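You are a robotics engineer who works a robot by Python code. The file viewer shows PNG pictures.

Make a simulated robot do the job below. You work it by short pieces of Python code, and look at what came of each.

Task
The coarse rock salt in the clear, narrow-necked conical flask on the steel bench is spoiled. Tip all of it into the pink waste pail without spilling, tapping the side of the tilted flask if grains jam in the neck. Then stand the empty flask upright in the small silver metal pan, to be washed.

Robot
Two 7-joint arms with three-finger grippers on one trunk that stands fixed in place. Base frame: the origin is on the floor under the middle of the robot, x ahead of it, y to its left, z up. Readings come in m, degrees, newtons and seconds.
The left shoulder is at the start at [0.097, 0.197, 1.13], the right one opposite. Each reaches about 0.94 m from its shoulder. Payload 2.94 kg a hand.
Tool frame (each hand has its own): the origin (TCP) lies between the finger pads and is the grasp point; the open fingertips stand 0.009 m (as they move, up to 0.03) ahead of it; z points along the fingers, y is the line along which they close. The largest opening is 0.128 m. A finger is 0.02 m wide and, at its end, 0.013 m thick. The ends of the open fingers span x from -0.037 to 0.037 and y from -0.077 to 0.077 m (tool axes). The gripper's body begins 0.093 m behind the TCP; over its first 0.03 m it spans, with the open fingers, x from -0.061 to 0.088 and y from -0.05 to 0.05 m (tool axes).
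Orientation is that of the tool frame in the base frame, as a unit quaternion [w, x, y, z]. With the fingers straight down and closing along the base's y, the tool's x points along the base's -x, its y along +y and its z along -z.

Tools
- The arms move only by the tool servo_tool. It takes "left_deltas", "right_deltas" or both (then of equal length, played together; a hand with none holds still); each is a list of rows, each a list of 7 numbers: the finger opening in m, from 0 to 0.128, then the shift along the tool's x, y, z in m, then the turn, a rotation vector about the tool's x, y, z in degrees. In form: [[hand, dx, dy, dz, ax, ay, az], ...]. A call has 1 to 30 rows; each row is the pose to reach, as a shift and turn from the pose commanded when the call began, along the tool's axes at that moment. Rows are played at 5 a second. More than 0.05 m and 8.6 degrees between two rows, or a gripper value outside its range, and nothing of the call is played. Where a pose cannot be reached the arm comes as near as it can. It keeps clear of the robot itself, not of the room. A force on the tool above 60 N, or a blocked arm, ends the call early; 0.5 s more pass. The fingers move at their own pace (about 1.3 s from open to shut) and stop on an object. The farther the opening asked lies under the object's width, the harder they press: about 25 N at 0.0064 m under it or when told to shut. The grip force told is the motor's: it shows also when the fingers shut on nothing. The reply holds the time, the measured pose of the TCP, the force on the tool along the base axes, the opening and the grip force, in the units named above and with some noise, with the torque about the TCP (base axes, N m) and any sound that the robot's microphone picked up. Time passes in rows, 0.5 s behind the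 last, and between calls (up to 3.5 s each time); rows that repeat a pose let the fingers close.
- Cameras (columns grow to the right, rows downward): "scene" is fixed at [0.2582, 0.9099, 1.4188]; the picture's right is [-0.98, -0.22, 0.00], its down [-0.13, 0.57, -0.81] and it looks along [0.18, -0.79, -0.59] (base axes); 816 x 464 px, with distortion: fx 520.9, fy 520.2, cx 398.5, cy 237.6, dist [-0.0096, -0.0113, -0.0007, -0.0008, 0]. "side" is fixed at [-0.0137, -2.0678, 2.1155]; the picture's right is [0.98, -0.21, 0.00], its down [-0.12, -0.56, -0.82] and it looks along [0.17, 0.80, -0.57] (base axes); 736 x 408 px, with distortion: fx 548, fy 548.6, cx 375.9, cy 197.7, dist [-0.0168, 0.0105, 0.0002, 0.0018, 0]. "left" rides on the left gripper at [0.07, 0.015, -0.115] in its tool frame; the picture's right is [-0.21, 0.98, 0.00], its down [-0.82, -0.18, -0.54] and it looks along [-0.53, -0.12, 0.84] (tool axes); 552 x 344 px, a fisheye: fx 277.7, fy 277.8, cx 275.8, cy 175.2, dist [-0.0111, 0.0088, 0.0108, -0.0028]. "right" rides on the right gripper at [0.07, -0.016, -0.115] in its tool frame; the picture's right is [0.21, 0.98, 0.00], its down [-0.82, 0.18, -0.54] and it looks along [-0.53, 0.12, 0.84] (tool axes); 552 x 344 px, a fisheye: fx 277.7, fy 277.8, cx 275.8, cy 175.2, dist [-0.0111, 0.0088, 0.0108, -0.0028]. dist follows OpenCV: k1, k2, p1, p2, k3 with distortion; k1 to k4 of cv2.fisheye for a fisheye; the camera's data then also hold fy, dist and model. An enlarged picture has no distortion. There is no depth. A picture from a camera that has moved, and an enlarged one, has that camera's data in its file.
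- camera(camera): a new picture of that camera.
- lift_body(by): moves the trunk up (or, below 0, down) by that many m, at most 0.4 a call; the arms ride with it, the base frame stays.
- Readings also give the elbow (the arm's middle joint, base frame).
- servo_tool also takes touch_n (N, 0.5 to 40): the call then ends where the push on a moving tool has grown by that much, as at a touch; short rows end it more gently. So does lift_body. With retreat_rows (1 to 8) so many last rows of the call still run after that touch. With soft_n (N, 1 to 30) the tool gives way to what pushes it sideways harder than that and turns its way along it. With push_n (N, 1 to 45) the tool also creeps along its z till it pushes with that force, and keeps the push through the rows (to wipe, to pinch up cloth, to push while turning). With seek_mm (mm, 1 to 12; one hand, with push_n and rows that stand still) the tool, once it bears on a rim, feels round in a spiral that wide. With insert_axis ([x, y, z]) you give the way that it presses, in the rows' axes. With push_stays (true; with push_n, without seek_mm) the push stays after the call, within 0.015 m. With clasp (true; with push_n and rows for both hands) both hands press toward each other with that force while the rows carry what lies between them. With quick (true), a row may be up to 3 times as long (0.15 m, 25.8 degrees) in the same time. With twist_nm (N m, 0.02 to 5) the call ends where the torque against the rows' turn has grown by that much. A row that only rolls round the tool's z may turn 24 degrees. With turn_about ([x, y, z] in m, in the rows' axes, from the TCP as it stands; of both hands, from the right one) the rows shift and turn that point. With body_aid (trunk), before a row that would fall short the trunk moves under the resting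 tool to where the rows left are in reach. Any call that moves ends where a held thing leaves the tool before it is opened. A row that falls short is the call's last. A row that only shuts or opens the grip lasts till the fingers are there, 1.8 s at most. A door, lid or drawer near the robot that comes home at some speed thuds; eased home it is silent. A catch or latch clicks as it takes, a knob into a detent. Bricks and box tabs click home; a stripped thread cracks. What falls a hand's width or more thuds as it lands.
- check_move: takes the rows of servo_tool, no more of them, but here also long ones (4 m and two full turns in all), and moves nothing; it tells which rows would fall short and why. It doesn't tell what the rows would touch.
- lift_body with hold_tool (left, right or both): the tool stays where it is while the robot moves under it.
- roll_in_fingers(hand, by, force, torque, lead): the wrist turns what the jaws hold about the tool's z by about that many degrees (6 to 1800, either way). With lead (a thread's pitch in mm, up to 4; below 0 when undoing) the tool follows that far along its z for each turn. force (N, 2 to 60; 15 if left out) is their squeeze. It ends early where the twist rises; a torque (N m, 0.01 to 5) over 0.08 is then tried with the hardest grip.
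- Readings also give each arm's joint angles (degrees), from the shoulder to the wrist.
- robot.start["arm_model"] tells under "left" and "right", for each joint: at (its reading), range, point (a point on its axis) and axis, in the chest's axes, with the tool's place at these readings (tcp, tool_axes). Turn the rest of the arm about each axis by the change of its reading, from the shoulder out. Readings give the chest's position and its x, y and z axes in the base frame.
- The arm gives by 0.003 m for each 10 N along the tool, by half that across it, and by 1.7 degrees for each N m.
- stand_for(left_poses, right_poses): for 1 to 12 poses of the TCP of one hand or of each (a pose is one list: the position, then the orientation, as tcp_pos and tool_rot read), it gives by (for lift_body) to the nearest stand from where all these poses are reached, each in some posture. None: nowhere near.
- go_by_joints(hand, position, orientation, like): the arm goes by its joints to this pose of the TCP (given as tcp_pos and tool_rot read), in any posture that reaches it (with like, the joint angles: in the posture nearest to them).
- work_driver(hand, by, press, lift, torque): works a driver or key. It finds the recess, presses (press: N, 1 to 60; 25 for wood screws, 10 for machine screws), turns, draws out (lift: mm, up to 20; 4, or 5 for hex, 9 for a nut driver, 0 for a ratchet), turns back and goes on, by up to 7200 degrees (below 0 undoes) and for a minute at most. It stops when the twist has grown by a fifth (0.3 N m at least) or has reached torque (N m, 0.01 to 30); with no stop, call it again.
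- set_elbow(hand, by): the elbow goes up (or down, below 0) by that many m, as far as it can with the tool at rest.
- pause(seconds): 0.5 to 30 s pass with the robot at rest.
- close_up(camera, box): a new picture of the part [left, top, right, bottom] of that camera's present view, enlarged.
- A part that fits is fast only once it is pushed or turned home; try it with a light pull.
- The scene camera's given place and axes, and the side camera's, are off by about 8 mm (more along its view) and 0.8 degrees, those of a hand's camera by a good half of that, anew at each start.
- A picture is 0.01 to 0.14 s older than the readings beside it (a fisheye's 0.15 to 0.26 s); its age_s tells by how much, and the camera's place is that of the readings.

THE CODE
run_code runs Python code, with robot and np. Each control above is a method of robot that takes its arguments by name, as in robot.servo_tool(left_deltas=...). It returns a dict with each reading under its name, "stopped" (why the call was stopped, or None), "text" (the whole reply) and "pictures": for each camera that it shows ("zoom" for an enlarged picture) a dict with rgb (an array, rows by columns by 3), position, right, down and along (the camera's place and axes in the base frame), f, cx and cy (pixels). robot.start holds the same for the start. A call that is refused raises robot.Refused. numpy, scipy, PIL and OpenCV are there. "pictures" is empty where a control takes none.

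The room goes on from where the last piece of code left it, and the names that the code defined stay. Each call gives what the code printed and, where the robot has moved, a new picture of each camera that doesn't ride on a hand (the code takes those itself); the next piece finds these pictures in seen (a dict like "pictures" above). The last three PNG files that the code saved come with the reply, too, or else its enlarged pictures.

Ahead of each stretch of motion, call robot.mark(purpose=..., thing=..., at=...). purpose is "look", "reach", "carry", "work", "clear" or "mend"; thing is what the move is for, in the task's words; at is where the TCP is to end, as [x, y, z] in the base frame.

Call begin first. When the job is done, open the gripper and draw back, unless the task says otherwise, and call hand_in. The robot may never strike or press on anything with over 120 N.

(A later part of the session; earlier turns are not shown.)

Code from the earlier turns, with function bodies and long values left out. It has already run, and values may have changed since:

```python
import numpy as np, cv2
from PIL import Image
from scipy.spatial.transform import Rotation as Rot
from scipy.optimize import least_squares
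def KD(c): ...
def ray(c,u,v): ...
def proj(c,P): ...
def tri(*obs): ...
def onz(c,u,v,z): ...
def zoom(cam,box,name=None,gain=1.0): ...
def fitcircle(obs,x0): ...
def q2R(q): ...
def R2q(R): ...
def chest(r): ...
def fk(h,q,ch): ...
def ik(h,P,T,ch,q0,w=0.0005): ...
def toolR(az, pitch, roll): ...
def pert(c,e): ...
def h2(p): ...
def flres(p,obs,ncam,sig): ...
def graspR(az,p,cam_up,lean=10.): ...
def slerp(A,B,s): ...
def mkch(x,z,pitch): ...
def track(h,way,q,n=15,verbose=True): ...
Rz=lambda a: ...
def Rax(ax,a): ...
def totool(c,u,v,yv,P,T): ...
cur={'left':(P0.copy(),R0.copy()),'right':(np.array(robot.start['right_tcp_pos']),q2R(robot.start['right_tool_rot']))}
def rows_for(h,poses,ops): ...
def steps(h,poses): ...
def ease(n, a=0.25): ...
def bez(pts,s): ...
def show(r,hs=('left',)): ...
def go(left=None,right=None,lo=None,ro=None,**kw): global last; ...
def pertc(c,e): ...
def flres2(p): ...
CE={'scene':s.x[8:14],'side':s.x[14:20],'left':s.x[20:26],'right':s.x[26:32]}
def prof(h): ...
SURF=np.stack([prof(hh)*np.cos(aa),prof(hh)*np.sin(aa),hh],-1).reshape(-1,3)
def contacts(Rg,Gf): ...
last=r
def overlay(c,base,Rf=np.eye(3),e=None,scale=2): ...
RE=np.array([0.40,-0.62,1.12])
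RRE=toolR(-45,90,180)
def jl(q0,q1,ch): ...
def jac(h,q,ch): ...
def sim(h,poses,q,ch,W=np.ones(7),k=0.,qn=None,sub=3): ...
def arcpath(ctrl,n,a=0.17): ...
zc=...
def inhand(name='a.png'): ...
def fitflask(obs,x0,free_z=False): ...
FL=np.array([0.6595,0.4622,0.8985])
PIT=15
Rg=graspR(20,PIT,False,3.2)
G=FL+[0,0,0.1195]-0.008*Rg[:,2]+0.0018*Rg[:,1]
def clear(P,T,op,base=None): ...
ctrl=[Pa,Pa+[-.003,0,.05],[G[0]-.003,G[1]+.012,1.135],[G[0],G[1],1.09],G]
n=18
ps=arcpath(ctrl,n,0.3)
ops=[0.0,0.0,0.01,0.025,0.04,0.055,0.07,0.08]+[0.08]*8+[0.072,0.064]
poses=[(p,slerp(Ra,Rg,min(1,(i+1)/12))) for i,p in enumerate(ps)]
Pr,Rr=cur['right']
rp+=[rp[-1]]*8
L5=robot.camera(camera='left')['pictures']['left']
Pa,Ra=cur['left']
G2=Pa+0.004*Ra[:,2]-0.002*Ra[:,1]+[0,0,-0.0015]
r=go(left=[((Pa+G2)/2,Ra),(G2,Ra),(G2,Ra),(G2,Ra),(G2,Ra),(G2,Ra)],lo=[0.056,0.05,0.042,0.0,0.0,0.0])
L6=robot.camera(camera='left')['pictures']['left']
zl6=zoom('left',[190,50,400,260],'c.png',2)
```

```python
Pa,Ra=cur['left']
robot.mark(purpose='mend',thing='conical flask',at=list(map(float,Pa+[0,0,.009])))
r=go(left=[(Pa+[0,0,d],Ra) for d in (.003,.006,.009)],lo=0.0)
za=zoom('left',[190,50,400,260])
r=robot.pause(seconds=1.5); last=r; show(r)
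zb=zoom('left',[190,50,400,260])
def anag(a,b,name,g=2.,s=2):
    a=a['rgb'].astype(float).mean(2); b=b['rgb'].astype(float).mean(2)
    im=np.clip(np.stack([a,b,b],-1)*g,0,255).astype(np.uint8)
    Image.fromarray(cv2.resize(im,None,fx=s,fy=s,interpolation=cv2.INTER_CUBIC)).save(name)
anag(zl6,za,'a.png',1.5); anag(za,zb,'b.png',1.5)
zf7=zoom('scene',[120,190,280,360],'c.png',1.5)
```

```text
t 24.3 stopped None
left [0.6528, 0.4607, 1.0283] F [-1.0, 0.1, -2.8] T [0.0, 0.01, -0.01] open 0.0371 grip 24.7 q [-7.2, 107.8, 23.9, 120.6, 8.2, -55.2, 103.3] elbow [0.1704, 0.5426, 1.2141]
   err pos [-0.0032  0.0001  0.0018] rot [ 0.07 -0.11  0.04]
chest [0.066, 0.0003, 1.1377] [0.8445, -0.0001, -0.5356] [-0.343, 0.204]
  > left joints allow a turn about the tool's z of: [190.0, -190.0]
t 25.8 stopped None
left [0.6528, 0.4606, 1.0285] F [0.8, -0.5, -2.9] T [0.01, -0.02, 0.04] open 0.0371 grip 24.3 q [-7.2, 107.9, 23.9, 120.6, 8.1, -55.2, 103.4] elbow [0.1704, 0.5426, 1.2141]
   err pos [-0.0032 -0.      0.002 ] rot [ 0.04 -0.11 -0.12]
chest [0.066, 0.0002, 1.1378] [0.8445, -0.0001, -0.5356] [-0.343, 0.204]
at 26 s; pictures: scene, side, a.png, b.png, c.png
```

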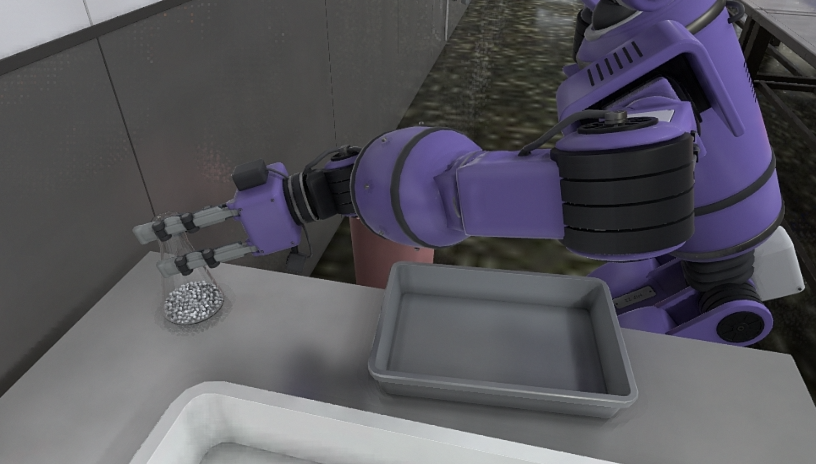

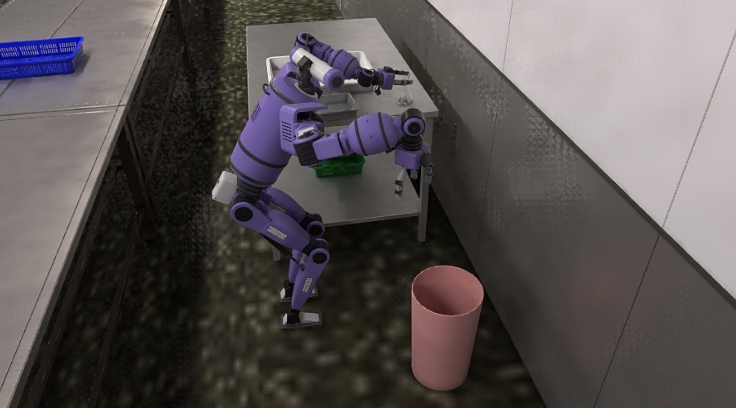

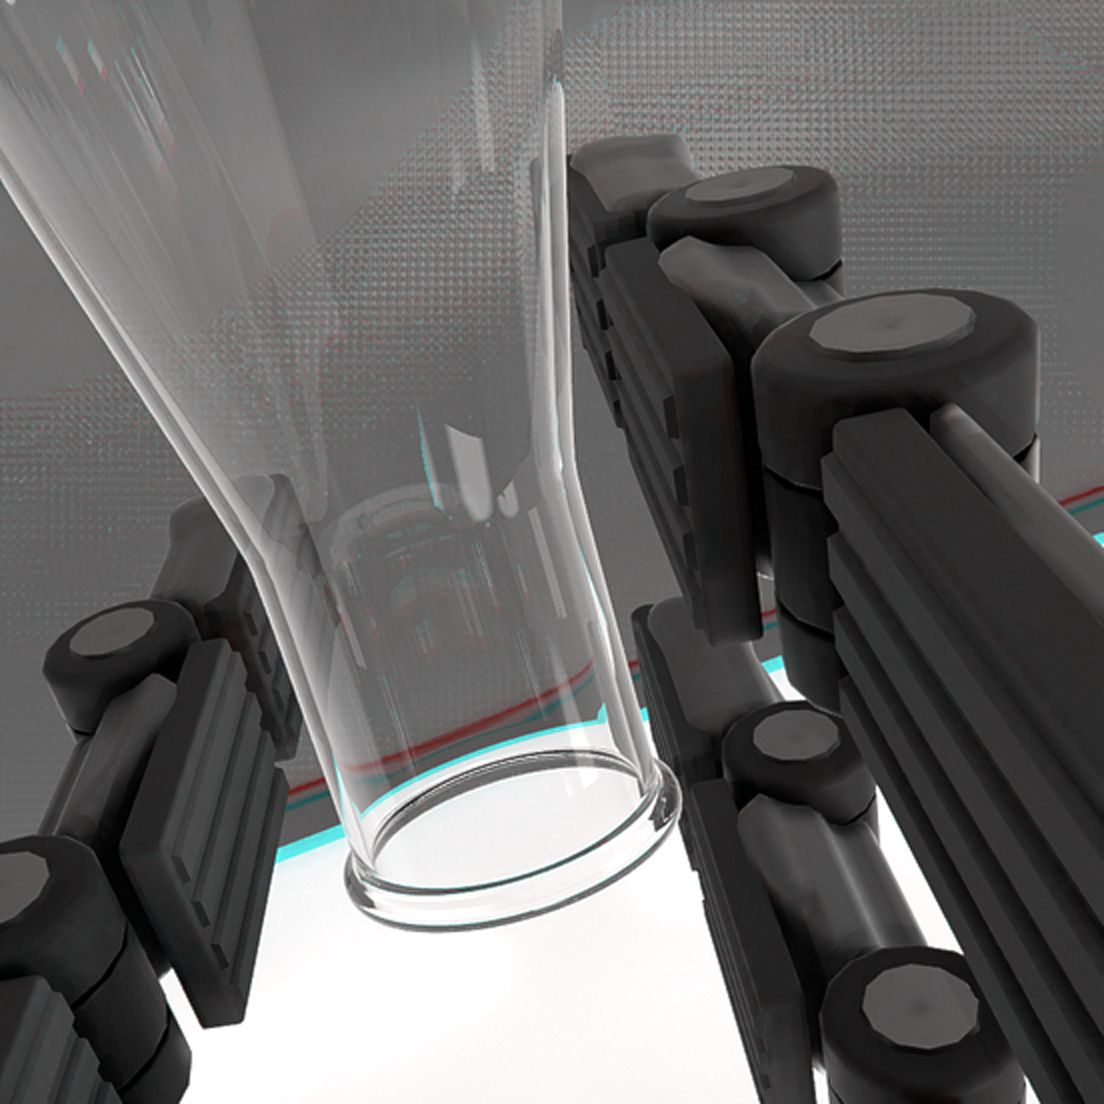

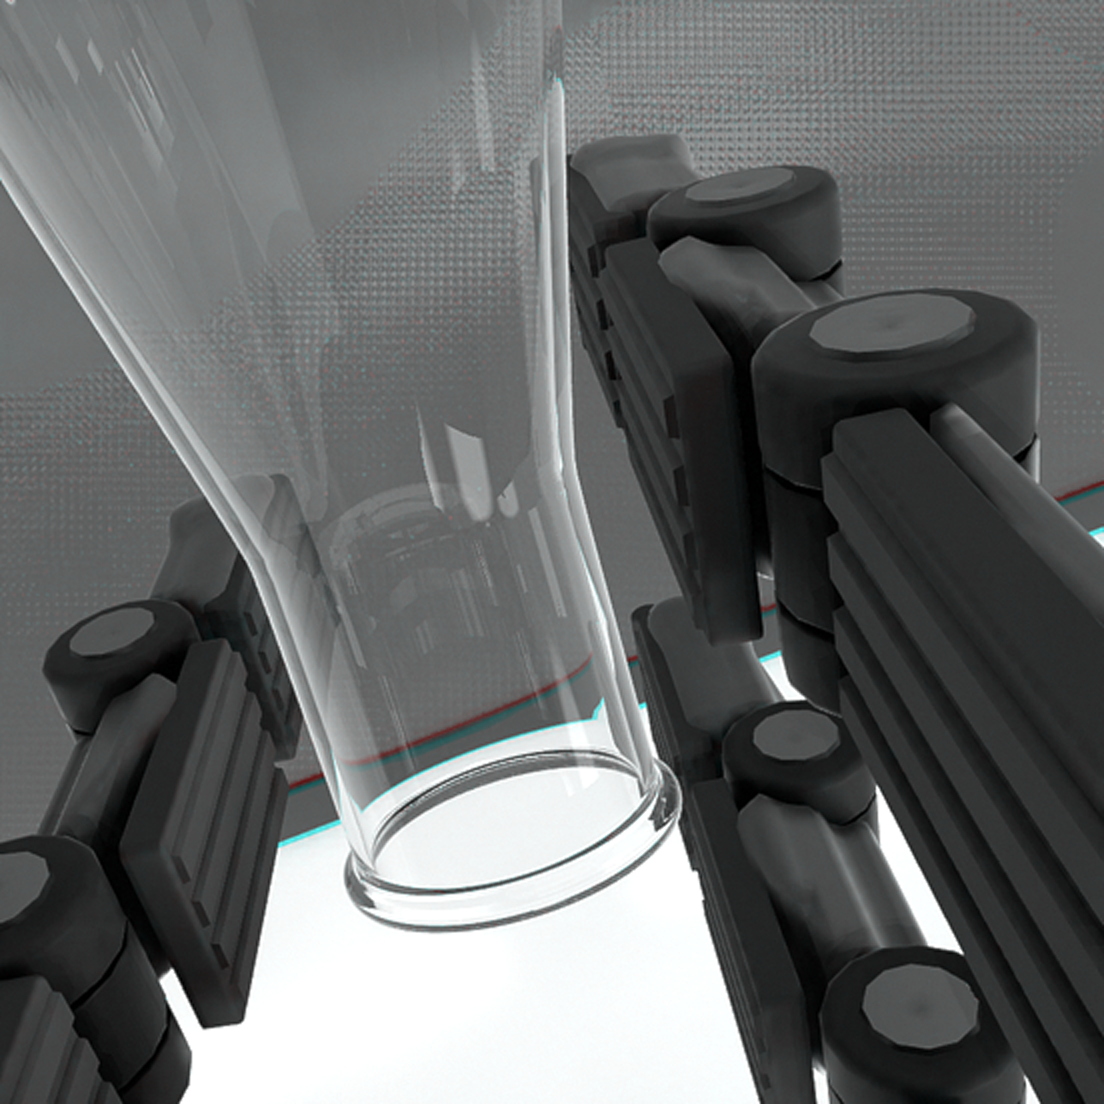

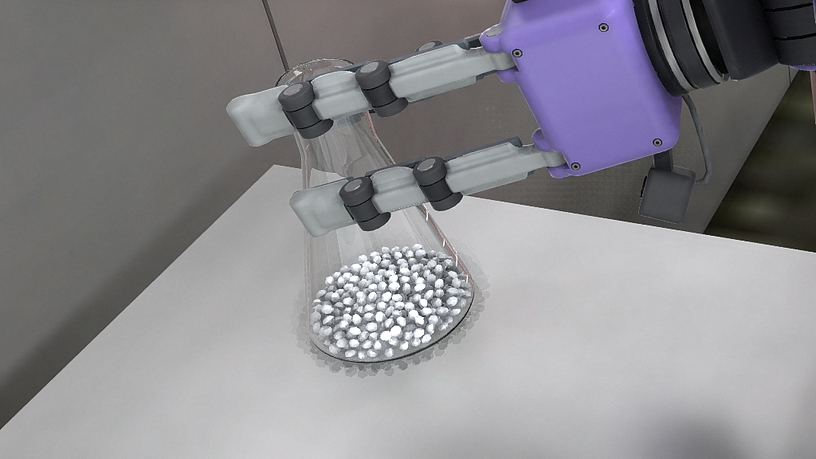

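```python
Ph,Th=np.array(last['left_tcp_pos']),q2R(last['left_tool_rot'])
zl7=zoom('left',[130,0,370,240]); zs7=zoom('side',[385,68,425,112])
im=np.clip((zl7['rgb'].astype(float)-20)*2.2,0,255).astype(np.uint8)
Image.fromarray(cv2.resize(im,None,fx=2,fy=2,interpolation=cv2.INTER_CUBIC)).save('a.png')
for z,nm in ((zf7,'b.png'),(zs7,'c.png')):
    im=np.clip((z['rgb'].astype(float)-20)*1.8,0,255).astype(np.uint8)
    Image.fromarray(cv2.resize(im,None,fx=2,fy=2,interpolation=cv2.INTER_CUBIC)).save(nm)
```

```text
at 26 s; pictures: a.png, b.png, c.png
```

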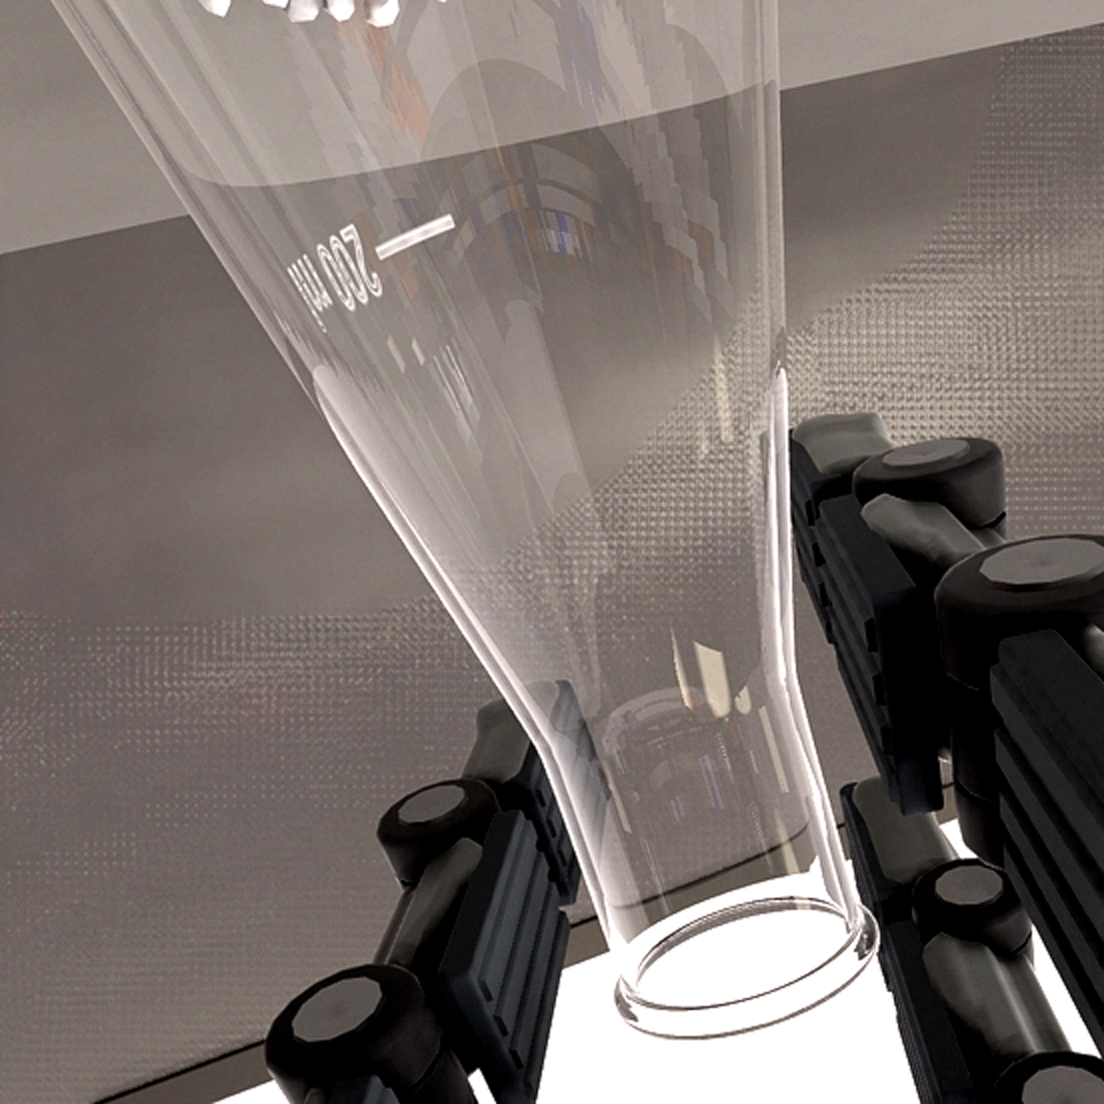

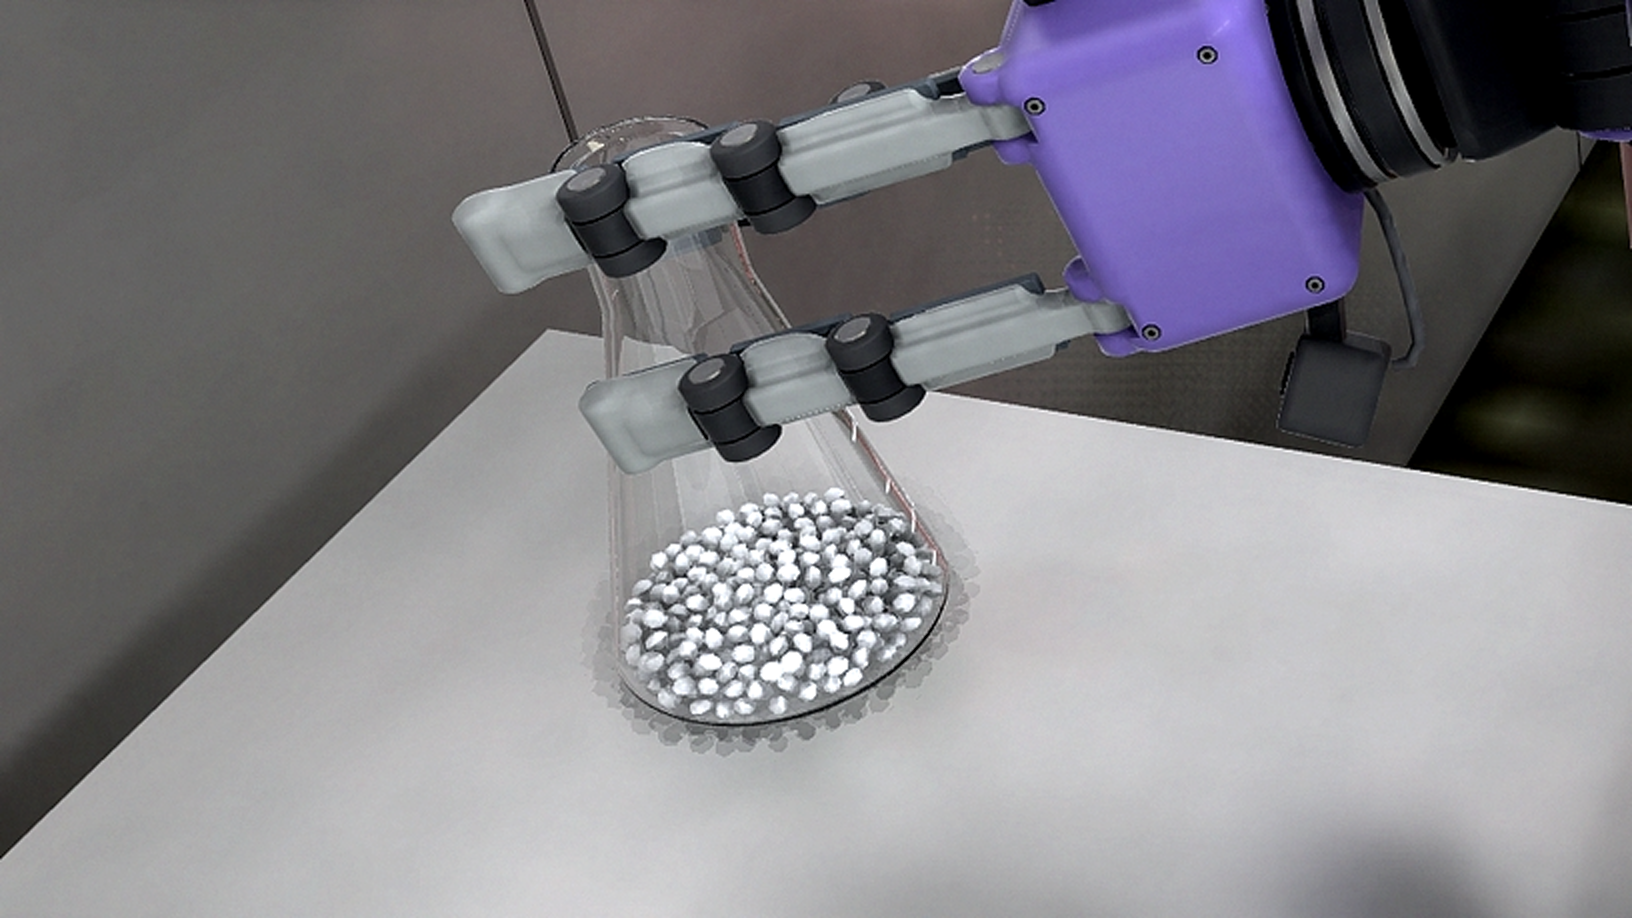

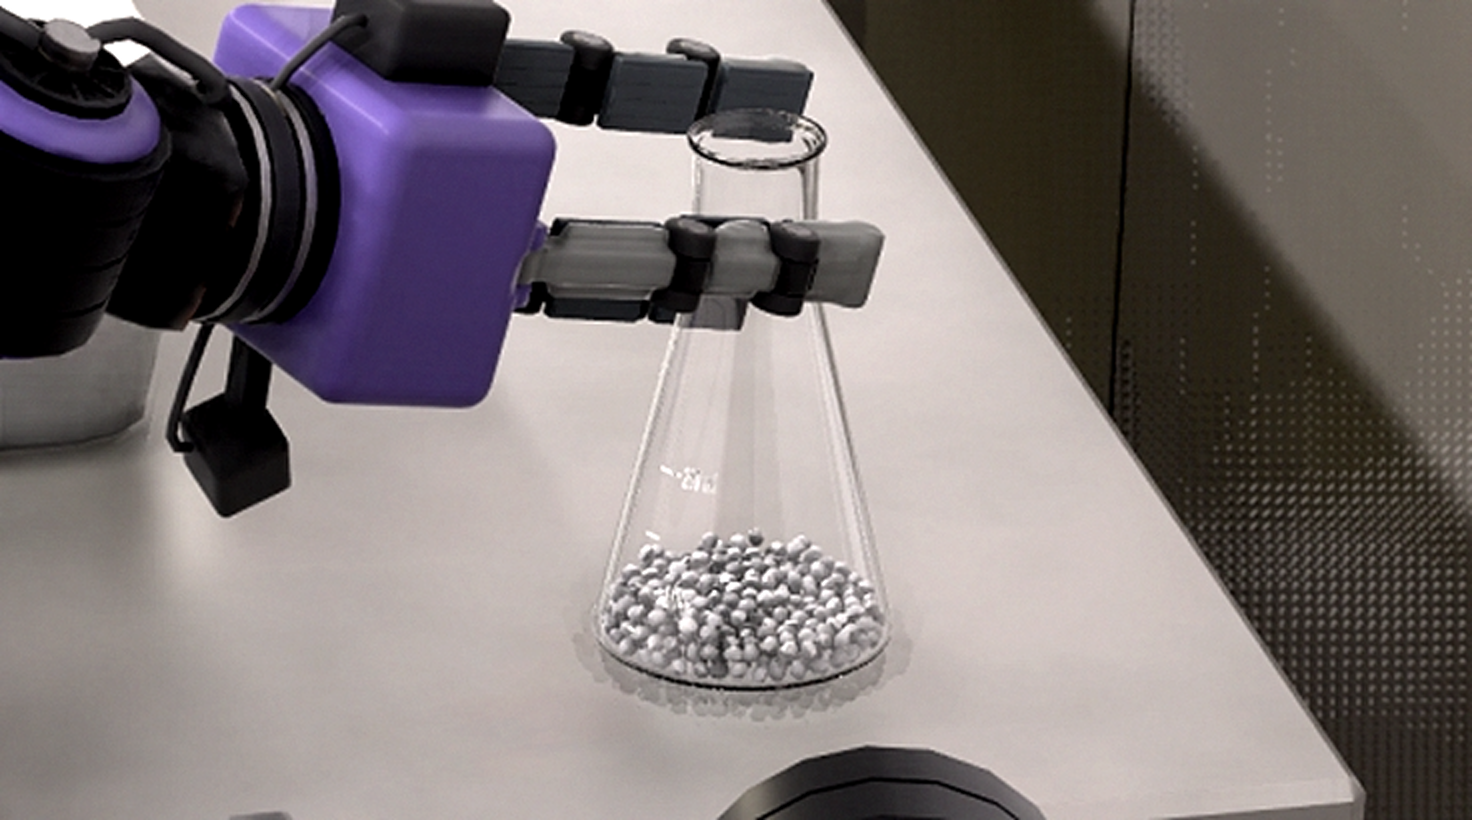

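```python
def fit5(obs,x0):
    Rb,rn,hn,rl,H=0.0417,0.0172,0.1088,0.0198,0.1455
    def res(p):
        B=p[:3]; Rf=Rot.from_rotvec([p[3],p[4],0]).as_matrix(); out=[]
        for nm,c,kind,pts in obs:
            cc=pertc(c,CE[nm])
            for u,v in pts:
                o,d=ray(cc,u,v); o=Rf.T@(o-B); d=Rf.T@d
                if kind=='base':
                    P=o+d*(.004-o[2])/d[2]; e=np.hypot(P[0],P[1])-Rb+.0005
                elif kind=='lipc':
                    w=np.array([0,0,H])-o; w=w-d*(w@d); out+=list(w[:2]); e=w[2]
                else:
                    t=np.linalg.norm(o-[0,0,.07])+np.linspace(-.1,.12,2000); P=o+t[:,None]*d; hs=P[:,2]
                    r=rn if kind=='neck' else Rb+(rn-Rb)*(hs-0.006)/(hn-0.006)
                    e=(np.hypot(P[:,0],P[:,1])-r).min()
                out.append(e)
        return np.array(out)*1000
    s=least_squares(res,x0,x_scale=[.001]*3+[.01]*2); return s.x,s.fun.round(1)
obs=[('left',zl7,'cone',h2([(70,30),(190,218),(400,538),(520,718),(778,40),(784,300),(793,600)])),('left',zl7,'neck',h2([(565,820),(608,940),(815,760),(850,870)])),('left',zl7,'lipc',h2([(747,968)])),
     ('scene',zf7,'cone',h2([(604,340),(613,600),(860,415),(925,525)])),('scene',zf7,'base',h2([(635,695),(735,727),(850,700),(930,632)])),
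     ('side',zs7,'lipc',h2([(757,139)])),('side',zs7,'cone',h2([(660,385),(606,580),(838,370),(882,580)])),('side',zs7,'base',h2([(640,672),(745,691),(845,674)]))]
x5,f5=fit5(obs,[.66,.462,.906,0,0]); print(x5[:3].round(4),np.degrees(x5[3:]).round(2),f5)
Rf=Rot.from_rotvec([x5[3],x5[4],0]).as_matrix()
FB=Th.T@(x5[:3]-Ph); FA=Th.T@Rf[:,2]; FM=FB+.147*FA; Tg=Rf.T@Th
print(FB.round(4),FA.round(3),FM.round(4))
Pa,Ra=cur['left']; ch=chest(last); qL=np.array(last['left_joint angles'])
MID=np.array([0.655,0.45,1.12])
lp1=[(bez([Pa,Pa+[0,0,.06],MID],s),Ra) for s in ease(7,0.35)]
qm=sim('left',lp1,qL,ch)[-1][0]; print(qm.round(0))
END=np.array([0.63,-0.42,1.0])
for VIA,yaw in ((np.array([0.67,0.25,1.15]),-20),(np.array([0.68,0.15,1.15]),-28)):
  for like in ([85,74,-22,127,30,-89,70],[100,82,-42,127,30,-80,75]):
    q1,e=ik('left',VIA,Rz(yaw)@Ra,ch,like)
    tr=[fk('left',qm+(q1-qm)*s,ch) for s in np.linspace(0,1,21)]
    print(VIA,q1.round(0),'minz %.2f'%min(t[0][2] for t in tr),'maxy %.2f'%max(t[0][1] for t in tr),'tilt %.0f'%max(np.degrees(np.arccos(min(1,(t[1]@FA)[2]))) for t in tr),'elbow min %.2f'%min(t[2][3][2] for t in tr),tr[-1][2][3].round(2))
    ps=arcpath([VIA,[0.71,-0.15,1.1],END],22)
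    lp=[(p,Rz(yaw+(-75-yaw)*np.clip((VIA[1]-p[1])/(VIA[1]-END[1]),0,1))@Ra) for p in ps]
    o=sim('left',lp,q1,ch)
    print('      ->',o[-1][0].round(0),round(o[-1][1],3),[o[i][2].round(2).tolist() for i in (4,8,12,21)])
```

```text
[0.6592 0.4585 0.9075] [-0.66  0.13] [ 0.2  0.4  0.1 -0.3 -0.2 -0.3 -0.1 -0.1 -0.2 -0.5  0.2  0.4  0.1 -1.
  0.4 -0.2  1.  -0.8  0.5  0.4  0.5 -0.5 -0.4 -0.3 -0.9 -0.6 -0.5 -0.1
 -1.   0.3  0.4 -0.5]
[ 0.1152 -0.011   0.0361] [-0.966  0.066 -0.25 ] [-0.0268 -0.0013 -0.0007]
[ -2. 103.  37. 121.  26. -59.  82.]
[0.67 0.25 1.15] [ 70.  86. -17. 131.  32. -70.  64.] minz 1.12 maxy 0.45 tilt 3 elbow min 1.12 [0.27 0.52 1.12]
      -> [102.  10. -60.  80.  14. -41.  48.] 0.0 [[0.35, 0.46, 1.07], [0.42, 0.37, 1.04], [0.45, 0.27, 1.02], [0.44, 0.1, 1.01]]
[0.67 0.25 1.15] [ 90.  97. -44. 132.  31. -63.  77.] minz 1.12 maxy 0.45 tilt 3 elbow min 1.17 [0.25 0.53 1.19]
      -> [109.  13. -69.  80.  14. -39.  60.] 0.0 [[0.34, 0.48, 1.15], [0.42, 0.39, 1.1], [0.46, 0.29, 1.08], [0.46, 0.1, 1.05]]
[0.68 0.15 1.15] [ 83.  73. -27. 130.  29. -76.  60.] minz 1.10 maxy 0.45 tilt 7 elbow min 1.07 [0.34 0.47 1.09]
      -> [102.  10. -61.  80.  14. -41.  48.] 0.0 [[0.39, 0.41, 1.06], [0.44, 0.33, 1.03], [0.45, 0.25, 1.02], [0.44, 0.1, 1.01]]
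[0.68 0.15 1.15] [ 95.  82. -45. 131.  30. -70.  71.] minz 1.10 maxy 0.45 tilt 7 elbow min 1.12 [0.33 0.49 1.15]
      -> [108.  13. -68.  80.  14. -39.  59.] 0.0 [[0.39, 0.43, 1.12], [0.44, 0.35, 1.09], [0.47, 0.26, 1.07], [0.46, 0.1, 1.04]]
at 26 s; pictures: none, as the robot has not moved
```

```python
robot.mark(purpose='carry',thing='conical flask',at=[0.63,-0.45,0.68])
r=go(left=lp1,lo=0.0)
if not r['stopped'] and r['left_opening']>0.0362:
    VIA=np.array([0.68,0.15,1.15]); RV=Rz(-28)@Ra
    q1,e=ik('left',VIA,RV,chest(r),[97,83,-47,131,30,-69,72])
    r=robot.go_by_joints(hand='left',position=list(map(float,VIA)),orientation=R2q(RV),like=list(map(float,q1)))
    last=r; cur['left']=(VIA,RV); show(r)
zc=zoom('left',[190,50,400,260]); anag(zb,zc,'a.png',1.5)
```

```text
t 27.6 stopped None
left [0.6531, 0.4494, 1.1221] F [0.0, -0.3, -1.5] T [-0.04, 0.0, 0.03] open 0.0371 grip 24.6 q [-3.3, 102.6, 38.8, 121.5, 25.9, -59.0, 81.6] elbow [0.1525, 0.5499, 1.2003]
   err pos [-0.0019 -0.0006  0.0021] rot [-0.01 -0.21 -0.04]
chest [0.0662, 0.0013, 1.1389] [0.8451, -0.0001, -0.5347] [-0.343, 0.204]
  > left joints allow a turn about the tool's z of: [130.0, -160.0]
Traceback (most recent call last):
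  File "code36", line 7, in <module>
    r=robot.go_by_joints(hand='left',position=list(map(float,VIA)),orientation=R2q(RV),like=list(map(float,q1)))
Refused: it found no way there; nothing moved
at 28 s; pictures: scene, side
```

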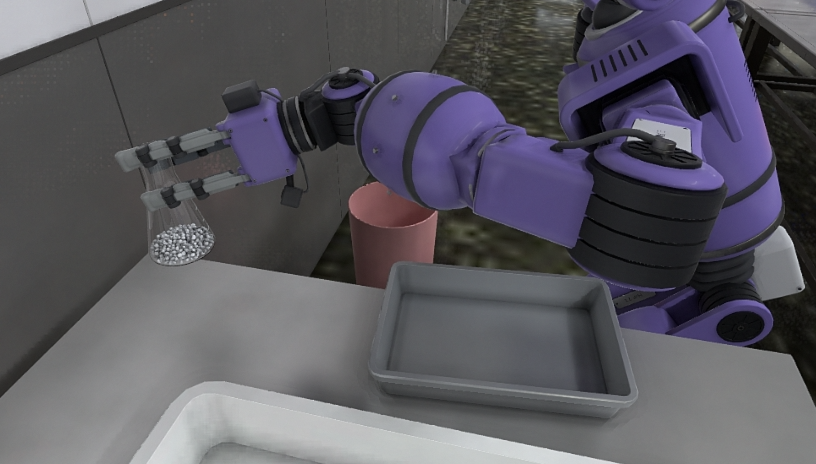

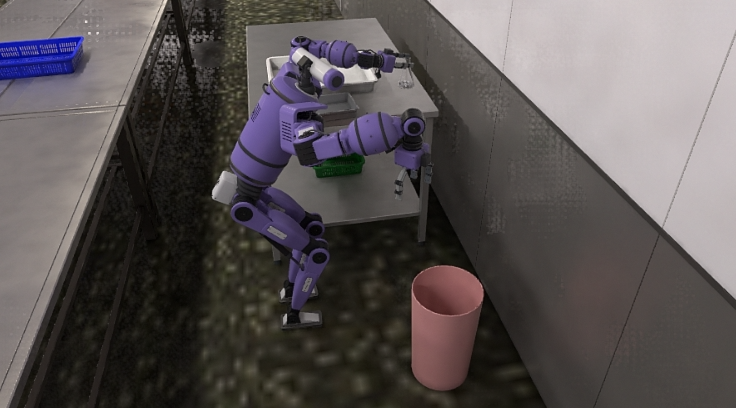

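```python
Pa,Ra=cur['left']; ch=chest(last); qL=np.array(last['left_joint angles'])
def swivel(h,q,ch,dz):
    q=np.array(q,float); P,T,J,pts=jac(h,q,ch); z0=pts[3][2]; nprev=None
    for i in range(600):
        P1,T1,J,pts=jac(h,q,ch)
        if (pts[3][2]-z0)*np.sign(dz)>=abs(dz): break
        nv=np.linalg.svd(J)[2][-1]
        if (jac(h,q+nv*.1,ch)[3][3][2]-pts[3][2])*dz<0: nv=-nv
        e=np.r_[P-P1,cv2.Rodrigues(T@T1.T)[0].ravel()]
        q=q+nv*0.5+np.degrees(np.linalg.pinv(J)@e)
    return q
def carry(zc,END,yawE=-75,n=30):
    ps=arcpath([Pa,[0.70,0.28,zc],[0.74,-0.12,zc-.02],END],n)
    return [(p,Rz(yawE*np.clip((Pa[1]-p[1])/(Pa[1]-END[1]),0,1))@Ra) for p in ps]
for dz in (-0.03,-0.05,-0.07,-0.09):
    q1=swivel('left',qL,ch,dz); print(dz,q1.round(0))
    for zc in (1.13,1.2):
        o=sim('left',carry(zc,END),q1,ch)
        print('      ->',o[-1][0].round(0),round(max(a[1] for a in o),3),[o[i][2].round(2).tolist() for i in (6,10,14,18,22,29)])
print(robot.check_move(left_deltas=rows_for('left',carry(1.2,END),0.0))['text'])
```

```text
-0.03 [ 13.  98.  27. 122.  27. -61.  76.]
      -> [-55. 146.  90. 113.   6. -58.  95.] 0.505 [[0.23, 0.47, 1.33], [0.29, 0.39, 1.36], [0.33, 0.39, 1.32], [0.35, 0.4, 1.27], [0.36, 0.4, 1.24], [0.36, 0.41, 1.22]]
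      -> [-55. 146.  89. 113.   6. -58.  95.] 0.505 [[0.22, 0.48, 1.32], [0.27, 0.4, 1.37], [0.31, 0.39, 1.34], [0.34, 0.39, 1.29], [0.36, 0.4, 1.25], [0.36, 0.41, 1.22]]
-0.05 [ 19.  95.  23. 123.  27. -63.  72.]
      -> [-55. 146.  90. 113.   6. -58.  95.] 0.505 [[0.23, 0.44, 1.36], [0.28, 0.39, 1.37], [0.33, 0.39, 1.32], [0.35, 0.4, 1.27], [0.36, 0.4, 1.24], [0.36, 0.41, 1.22]]
      -> [-55. 146.  89. 113.   6. -58.  95.] 0.505 [[0.21, 0.47, 1.34], [0.26, 0.39, 1.38], [0.31, 0.39, 1.34], [0.34, 0.39, 1.29], [0.36, 0.4, 1.25], [0.36, 0.41, 1.22]]
-0.07 [ 23.  92.  21. 123.  27. -65.  69.]
      -> [102.  10. -60.  80.  14. -41.  48.] 0.0 [[0.26, 0.53, 1.11], [0.35, 0.46, 1.06], [0.41, 0.38, 1.03], [0.44, 0.29, 1.02], [0.46, 0.2, 1.01], [0.44, 0.1, 1.01]]
      -> [102.  10. -61.  80.  14. -41.  48.] 0.0 [[0.26, 0.53, 1.13], [0.36, 0.46, 1.09], [0.42, 0.37, 1.07], [0.46, 0.28, 1.05], [0.46, 0.19, 1.03], [0.44, 0.1, 1.01]]
-0.09 [ 26.  89.  20. 123.  27. -66.  65.]
      -> [102.   9. -60.  80.  14. -41.  47.] 0.0 [[0.26, 0.53, 1.1], [0.35, 0.46, 1.05], [0.41, 0.38, 1.03], [0.44, 0.29, 1.01], [0.45, 0.2, 1.0], [0.44, 0.09, 1.0]]
      -> [102.  10. -60.  80.  14. -41.  48.] 0.0 [[0.26, 0.53, 1.12], [0.36, 0.46, 1.08], [0.42, 0.37, 1.06], [0.46, 0.28, 1.04], [0.46, 0.19, 1.02], [0.44, 0.09, 1.01]]
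left hand would fall short: row 14, 15, 16, 17, 18, 19, 20, 21, 22, 23, 24, 25, 26, 27, 28, 29, 30 (row 14: the arm would meet the robot's body; short by 0.012 m and 1.0 degrees; another posture of the arm reaches the last pose; with body_aid the robot looks for a place from which the rows are in reach)
at 28 s; pictures: scene, side
```

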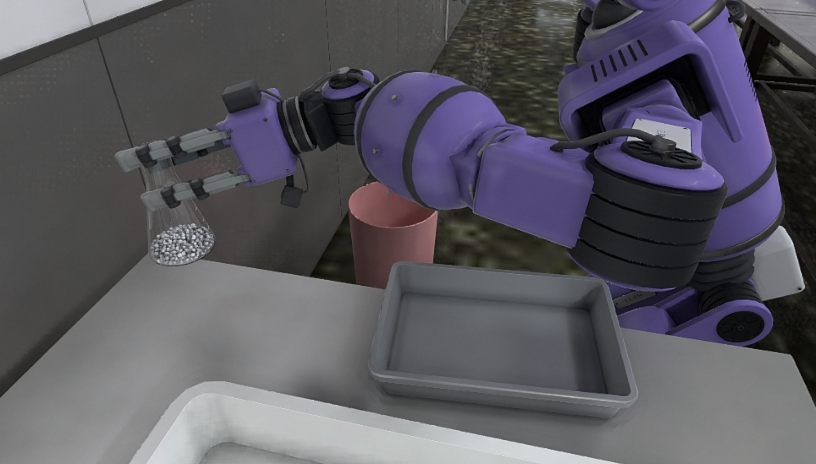

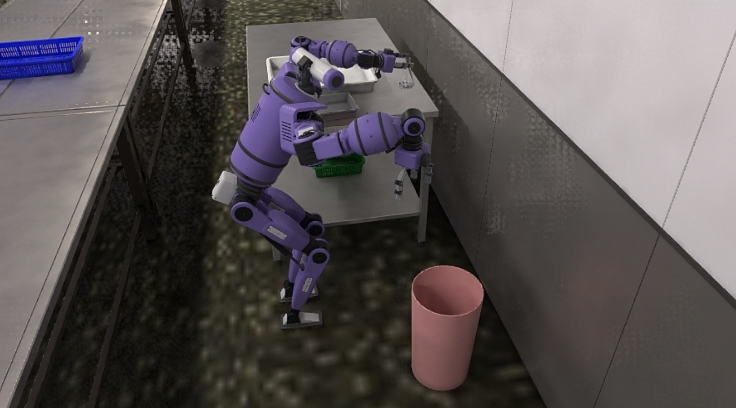

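```python
robot.mark(purpose='carry',thing='conical flask',at=[0.63,-0.45,0.68])
r=robot.set_elbow(hand='left',by=-0.09); last=r; show(r)
ch=chest(last); qL=np.array(last['left_joint angles'])
END=np.array([0.62,-0.43,1.02])
lp=carry(1.25,END); print(steps('left',lp))
o=sim('left',lp,qL,ch); print(o[-1][0].round(0),round(max(a[1] for a in o),3),[o[i][2].round(2).tolist() for i in (6,10,14,18,22,29)])
print(robot.check_move(left_deltas=rows_for('left',lp,0.0))['text'])
zc=zoom('left',[190,50,400,260]); anag(zb,zc,'a.png',1.5,1)
```

```text
t 29.2 stopped None
left [0.6533, 0.4491, 1.1221] F [0.3, 0.2, -2.6] T [0.04, 0.04, -0.01] open 0.0371 grip 24.6 q [26.3, 88.9, 20.0, 123.1, 26.7, -66.5, 65.2] elbow [0.1694, 0.5549, 1.1073]
   err pos [-0.0017 -0.0009  0.0021] rot [ 0.06 -0.2  -0.13]
chest [0.0657, -0.0003, 1.1378] [0.8444, 0.0, -0.5357] [-0.343, 0.204]
(np.float64(0.0379), np.float64(3.23))
[104.   9. -60.  81.  15. -43.  48.] 0.0 [[0.26, 0.52, 1.14], [0.37, 0.45, 1.11], [0.43, 0.36, 1.09], [0.46, 0.27, 1.07], [0.47, 0.18, 1.05], [0.44, 0.09, 1.02]]
left hand would fall short: row 15, 16, 17, 18, 19, 20, 21, 22, 23, 24, 25, 26, 27, 28, 29, 30 (row 15: the arm would meet the robot's body; short by 0.036 m and 3.0 degrees; another posture of the arm reaches the last pose; with body_aid the robot looks for a place from which the rows are in reach)
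at 29 s; pictures: scene, side, a.png
```

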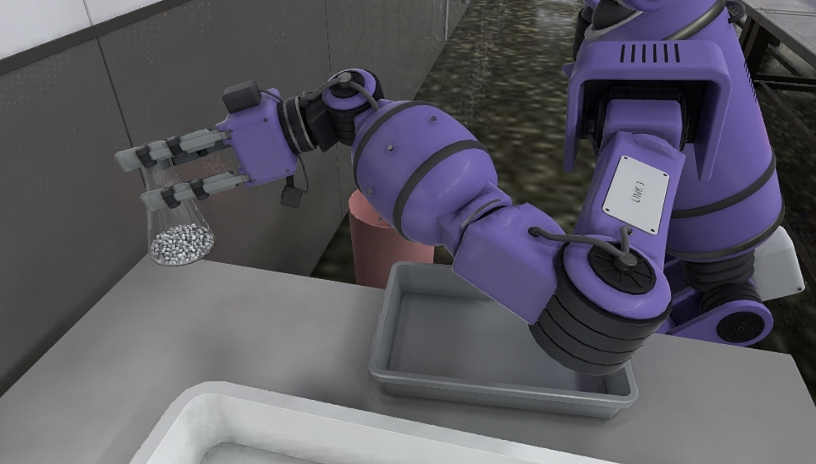

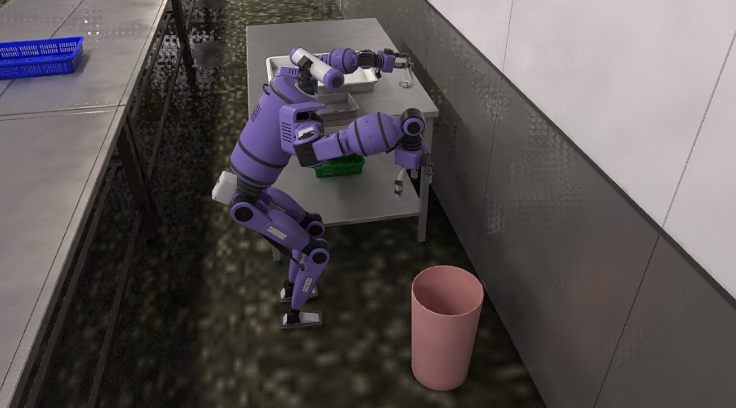

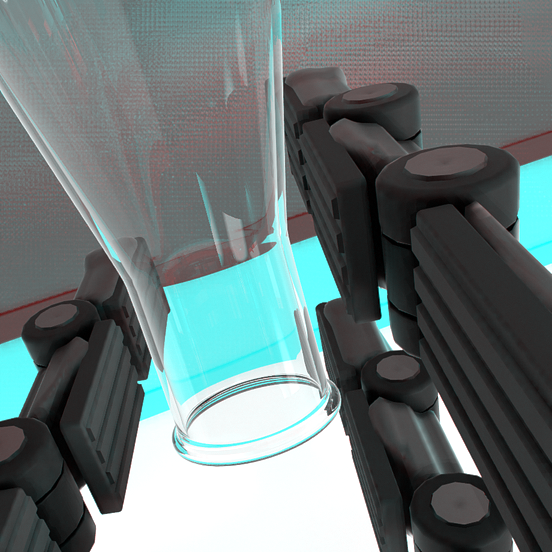

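```python
def carry2(c1,c2,END,yawE=-75,pw=1,n=30):
    ps=arcpath([Pa,c1,c2,END],n)
    return [(p,Rz(yawE*np.clip((Pa[1]-p[1])/(Pa[1]-END[1]),0,1)**pw)@Ra) for p in ps]
for x1,z1_,x2,z2_ in ((.70,1.13,.74,1.08),(.82,1.2,.82,1.15),(.82,1.13,.82,1.05),(.9,1.2,.82,1.1),(.9,1.12,.82,1.0)):
  for pw in (1,):
    lp=carry2([x1,.3,z1_],[x2,-.12,z2_],END,pw=pw)
    o=sim('left',lp,qL,ch)
    print(x1,z1_,x2,z2_,steps('left',lp),'maxx',round(max(p[0][0] for p in lp),2),o[-1][0].round(0),[o[i][2].round(2).tolist() for i in (6,10,14,18)])
    print('    ',robot.check_move(left_deltas=rows_for('left',lp,0.0))['text'][-230:])
print(robot.close_up.__doc__)
```

```text
0.7 1.13 0.74 1.08 (np.float64(0.0361), np.float64(3.06)) maxx 0.7 [104.   9. -59.  81.  15. -44.  47.] [[0.26, 0.52, 1.1], [0.35, 0.46, 1.05], [0.41, 0.38, 1.02], [0.44, 0.28, 1.0]]
     , 25, 26, 27, 28, 29, 30 (row 13: the arm would meet the robot's body; short by 0.017 m and 1.0 degrees; another posture of the arm reaches the last pose; with body_aid the robot looks for a place from which the rows are in reach)
0.82 1.2 0.82 1.15 (np.float64(0.0386), np.float64(3.27)) maxx 0.77 [103.   8. -58.  81.  15. -44.  45.] [[0.3, 0.5, 1.1], [0.38, 0.43, 1.07], [0.43, 0.35, 1.06], [0.46, 0.27, 1.04]]
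     4, 25, 26, 27, 28, 29, 30 (row 12: the arm would meet the robot's body; short by 0.01 m and 1.0 degrees; another posture of the arm reaches the last pose; with body_aid the robot looks for a place from which the rows are in reach)
0.82 1.13 0.82 1.05 (np.float64(0.038), np.float64(3.21)) maxx 0.77 [103.   8. -58.  81.  15. -44.  45.] [[0.29, 0.51, 1.08], [0.37, 0.44, 1.04], [0.41, 0.36, 1.02], [0.44, 0.27, 1.0]]
     , 25, 26, 27, 28, 29, 30 (row 11: the arm would meet the robot's body; short by 0.017 m and 1.0 degrees; another posture of the arm reaches the last pose; with body_aid the robot looks for a place from which the rows are in reach)
0.9 1.2 0.82 1.1 (np.float64(0.0395), np.float64(3.34)) maxx 0.81 [102.   8. -57.  81.  15. -44.  45.] [[0.31, 0.5, 1.09], [0.39, 0.42, 1.07], [0.43, 0.35, 1.05], [0.45, 0.27, 1.03]]
     , 25, 26, 27, 28, 29, 30 (row 11: the arm would meet the robot's body; short by 0.017 m and 1.0 degrees; another posture of the arm reaches the last pose; with body_aid the robot looks for a place from which the rows are in reach)
0.9 1.12 0.82 1.0 (np.float64(0.0392), np.float64(3.29)) maxx 0.81 [102.   8. -57.  81.  15. -44.  45.] [[0.3, 0.5, 1.07], [0.37, 0.43, 1.03], [0.41, 0.36, 1.01], [0.44, 0.28, 0.99]]
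     , 25, 26, 27, 28, 29, 30 (row 10: the arm would meet the robot's body; short by 0.028 m and 2.0 degrees; another posture of the arm reaches the last pose; with body_aid the robot looks for a place from which the rows are in reach)
None
at 29 s; pictures: scene, side
```

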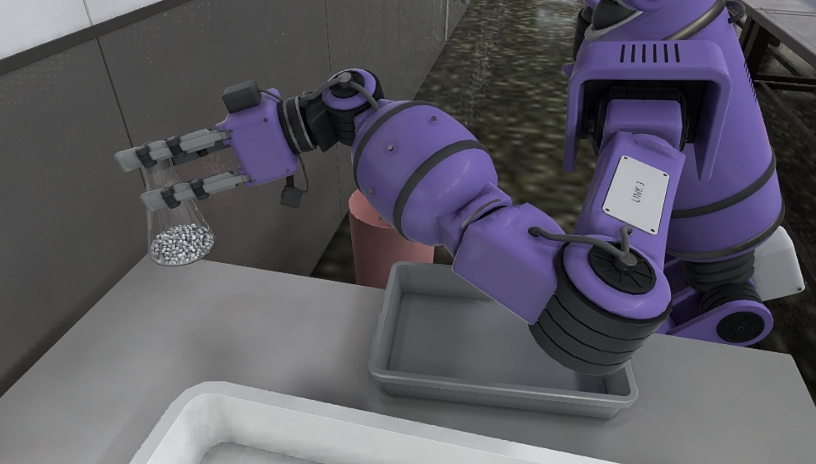

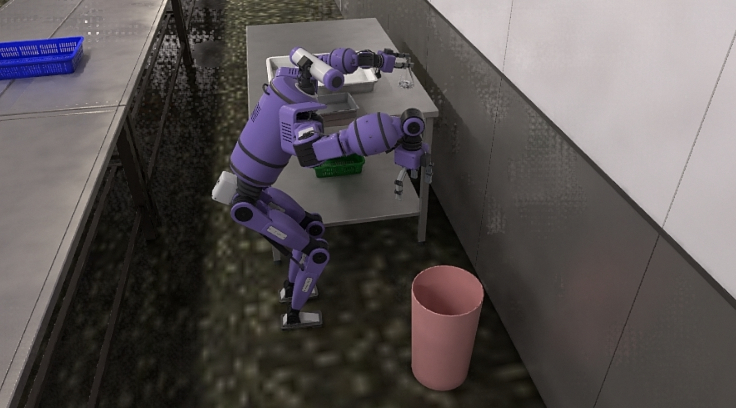

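```python
import re
def firstfail(h,poses,op=0.0):
    t=robot.check_move(**{h+'_deltas':rows_for(h,poses,op)})['text']
    m=re.search(r'\(row (\d+): ([^;]*);',t)
    return (int(m.group(1)),m.group(2),t) if m else (None,t,t)
for x1,z1_,x2,z2_ in ((.70,1.13,.74,1.08),(.70,1.25,.74,1.23),(.82,1.2,.82,1.15),(.9,1.12,.82,1.0),(.6,1.0,.7,0.9),(.6,1.4,.7,1.3)):
    lp=carry2([x1,.3,z1_],[x2,-.12,z2_],END)
    o=sim('left',lp,qL,ch); k,why,t=firstfail('left',lp)
    print(k,why,None if k is None else (lp[k-2][0].round(2),o[k-2][0].round(0),o[k-1][0].round(0)))
for tgt in ([0.9,0.45,1.12],[0.85,0.3,1.12],[0.655,0.45,1.45],[0.655,0.0,1.12],[0.655,0.0,0.9]):
    lp=[(Pa+(np.array(tgt)-Pa)*s,Ra) for s in np.linspace(0,1,21)[1:]]
    o=sim('left',lp,qL,ch); k,why,t=firstfail('left',lp)
    print(tgt,k,why,o[-1][0].round(0) if k is None else (lp[k-2][0].round(2),o[k-2][0].round(0),o[k-1][0].round(0)))
```

```text
13 the arm would meet the robot's body (array([0.7 , 0.11, 1.1 ]), array([ 81.,  64., -32., 128.,  19., -76.,  59.]), array([ 83.,  60., -34., 127.,  18., -76.,  58.]))
15 the arm would meet the robot's body (array([0.7 , 0.04, 1.19]), array([ 98.,  58., -35., 122.,  30., -81.,  55.]), array([100.,  54., -37., 121.,  29., -80.,  54.]))
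12 the arm would meet the robot's body (array([0.77, 0.16, 1.16]), array([ 88.,  64., -30., 113.,  26., -71.,  52.]), array([ 90.,  61., -32., 112.,  25., -71.,  51.]))
10 the arm would meet the robot's body (array([0.79, 0.25, 1.09]), array([ 77.,  68., -28., 109.,  19., -64.,  56.]), array([ 79.,  65., -30., 108.,  19., -63.,  55.]))
22 the arm would meet the robot's body (array([ 0.65, -0.2 ,  0.97]), array([ 83.,  29., -52., 111.,   1., -61.,  53.]), array([ 86.,  26., -54., 107.,   2., -59.,  52.]))
16 joint 2 at its end (1 is at the shoulder) (array([0.65, 0.01, 1.27]), array([  8., 146.,  48., 118.,  51., -42.,  99.]), array([  1., 146.,  54., 116.,  48., -42., 101.]))
[0.9, 0.45, 1.12] 16 the arm would meet the robot's body (array([0.84, 0.45, 1.12]), array([ 77.,  73., -22.,  88.,  21., -58.,  51.]), array([ 79.,  72., -23.,  85.,  21., -57.,  50.]))
[0.85, 0.3, 1.12] 17 the arm would meet the robot's body (array([0.81, 0.33, 1.12]), array([ 82.,  67., -27., 101.,  14., -75.,  58.]), array([ 83.,  65., -28., 100.,  13., -75.,  58.]))
[0.655, 0.45, 1.45] None every row is in reach [ 34. 128.  30.  88.  75. -62.  45.]
[0.655, 0.0, 1.12] 12 the arm would meet the robot's body (array([0.66, 0.2 , 1.12]), array([  86.,   63.,  -35.,  132.,   10., -110.,   68.]), array([  89.,   59.,  -37.,  132.,    8., -112.,   68.]))
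[0.655, 0.0, 0.9] None every row is in reach [  78.   27.  -59.  108.  -26. -109.   77.]
at 29 s; pictures: scene, side
```

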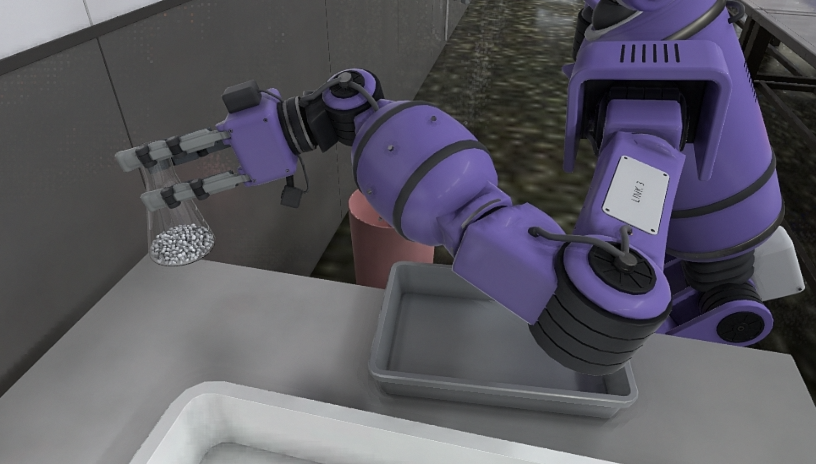

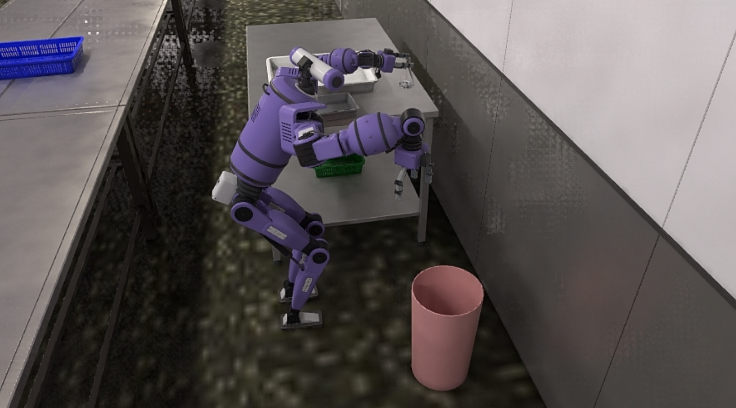

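```python
zoom('side',[255,30,385,150],'a.png',1.5); zoom('scene',[520,0,816,220],'b.png',1.5)
Pr,Rr=cur['right']; qR=np.array(last['right_joint angles']); print(qR)
def jpath(h,q0,q1,ch,n=25):
    out=[]; P,T=cur[h]; p0,t0,_=fk(h,q0,ch)
    for s in np.linspace(0,1,n+1)[1:]:
        p,t,_=fk(h,q0+(q1-q0)*s,ch); out.append((p+(P-p0),t@t0.T@T))
    return out
for tgt in ([60,60,-50,40,-75,60,-145],[60,40,-30,30,-75,40,-100],[30,60,-50,30,-75,60,-145]):
    lp=jpath('right',qR,np.array(tgt,float),ch); o=sim('right',lp,qR,ch); k,why,t=firstfail('right',lp,.128)
    print(k,why,o[-1][0].round(0) if k is None else (o[k-2][0].round(0),o[k-1][0].round(0)))
for tgt in ([130,60,-20,30,20,-30,60],[130,20,-20,30,20,-30,60],[130,110,-20,30,20,-30,60],[110,0,-20,30,20,-30,60]):
    lp=jpath('left',qL,np.array(tgt,float),ch); o=sim('left',lp,qL,ch); k,why,t=firstfail('left',lp)
    print(k,why,o[-1][0].round(0) if k is None else (o[k-2][0].round(0),o[k-1][0].round(0)),t[:110])
```

```text
[ 118.7  125.2  -72.9   84.8  -75.4  107.5 -144.7]
None every row is in reach [  71.   63.  -83.   40.  -48.   52. -150.]
None every row is in reach [  68.   45.  -68.   29.  -33.   33. -110.]
None every row is in reach [  42.   63.  -93.   31.  -37.   52. -151.]
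18 the arm would meet the robot's body (array([ 97.,  71., -11.,  59.,  23., -40.,  64.]), array([101.,  69., -11.,  55.,  23., -39.,  63.])) left hand would fall short: row 18, 19, 20, 21, 22, 23, 24, 25 (row 18: the arm would meet the robot's body; s
10 the arm would meet the robot's body (array([ 64.,  73.,  -4.,  89.,  26., -49.,  74.]), array([ 68.,  70.,  -6.,  85.,  26., -47.,  74.])) left hand would fall short: row 10, 11, 12, 13, 14, 15, 16, 17, 18, 19, 20, 21, 22, 23, 24, 25 (row 10: the ar
None every row is in reach [116. 109.  -2.  29.  18. -30.  58.] every row is in reach
11 the arm would meet the robot's body (array([ 60.,  63.,  -7.,  85.,  27., -47.,  75.]), array([ 64.,  59., -10.,  81.,  27., -46.,  75.])) left hand would fall short: row 11, 12, 13, 14, 15, 16, 17, 18, 19, 20, 21, 22, 23, 24, 25 (row 11: the arm wo
at 29 s; pictures: scene, side, a.png, b.png
```

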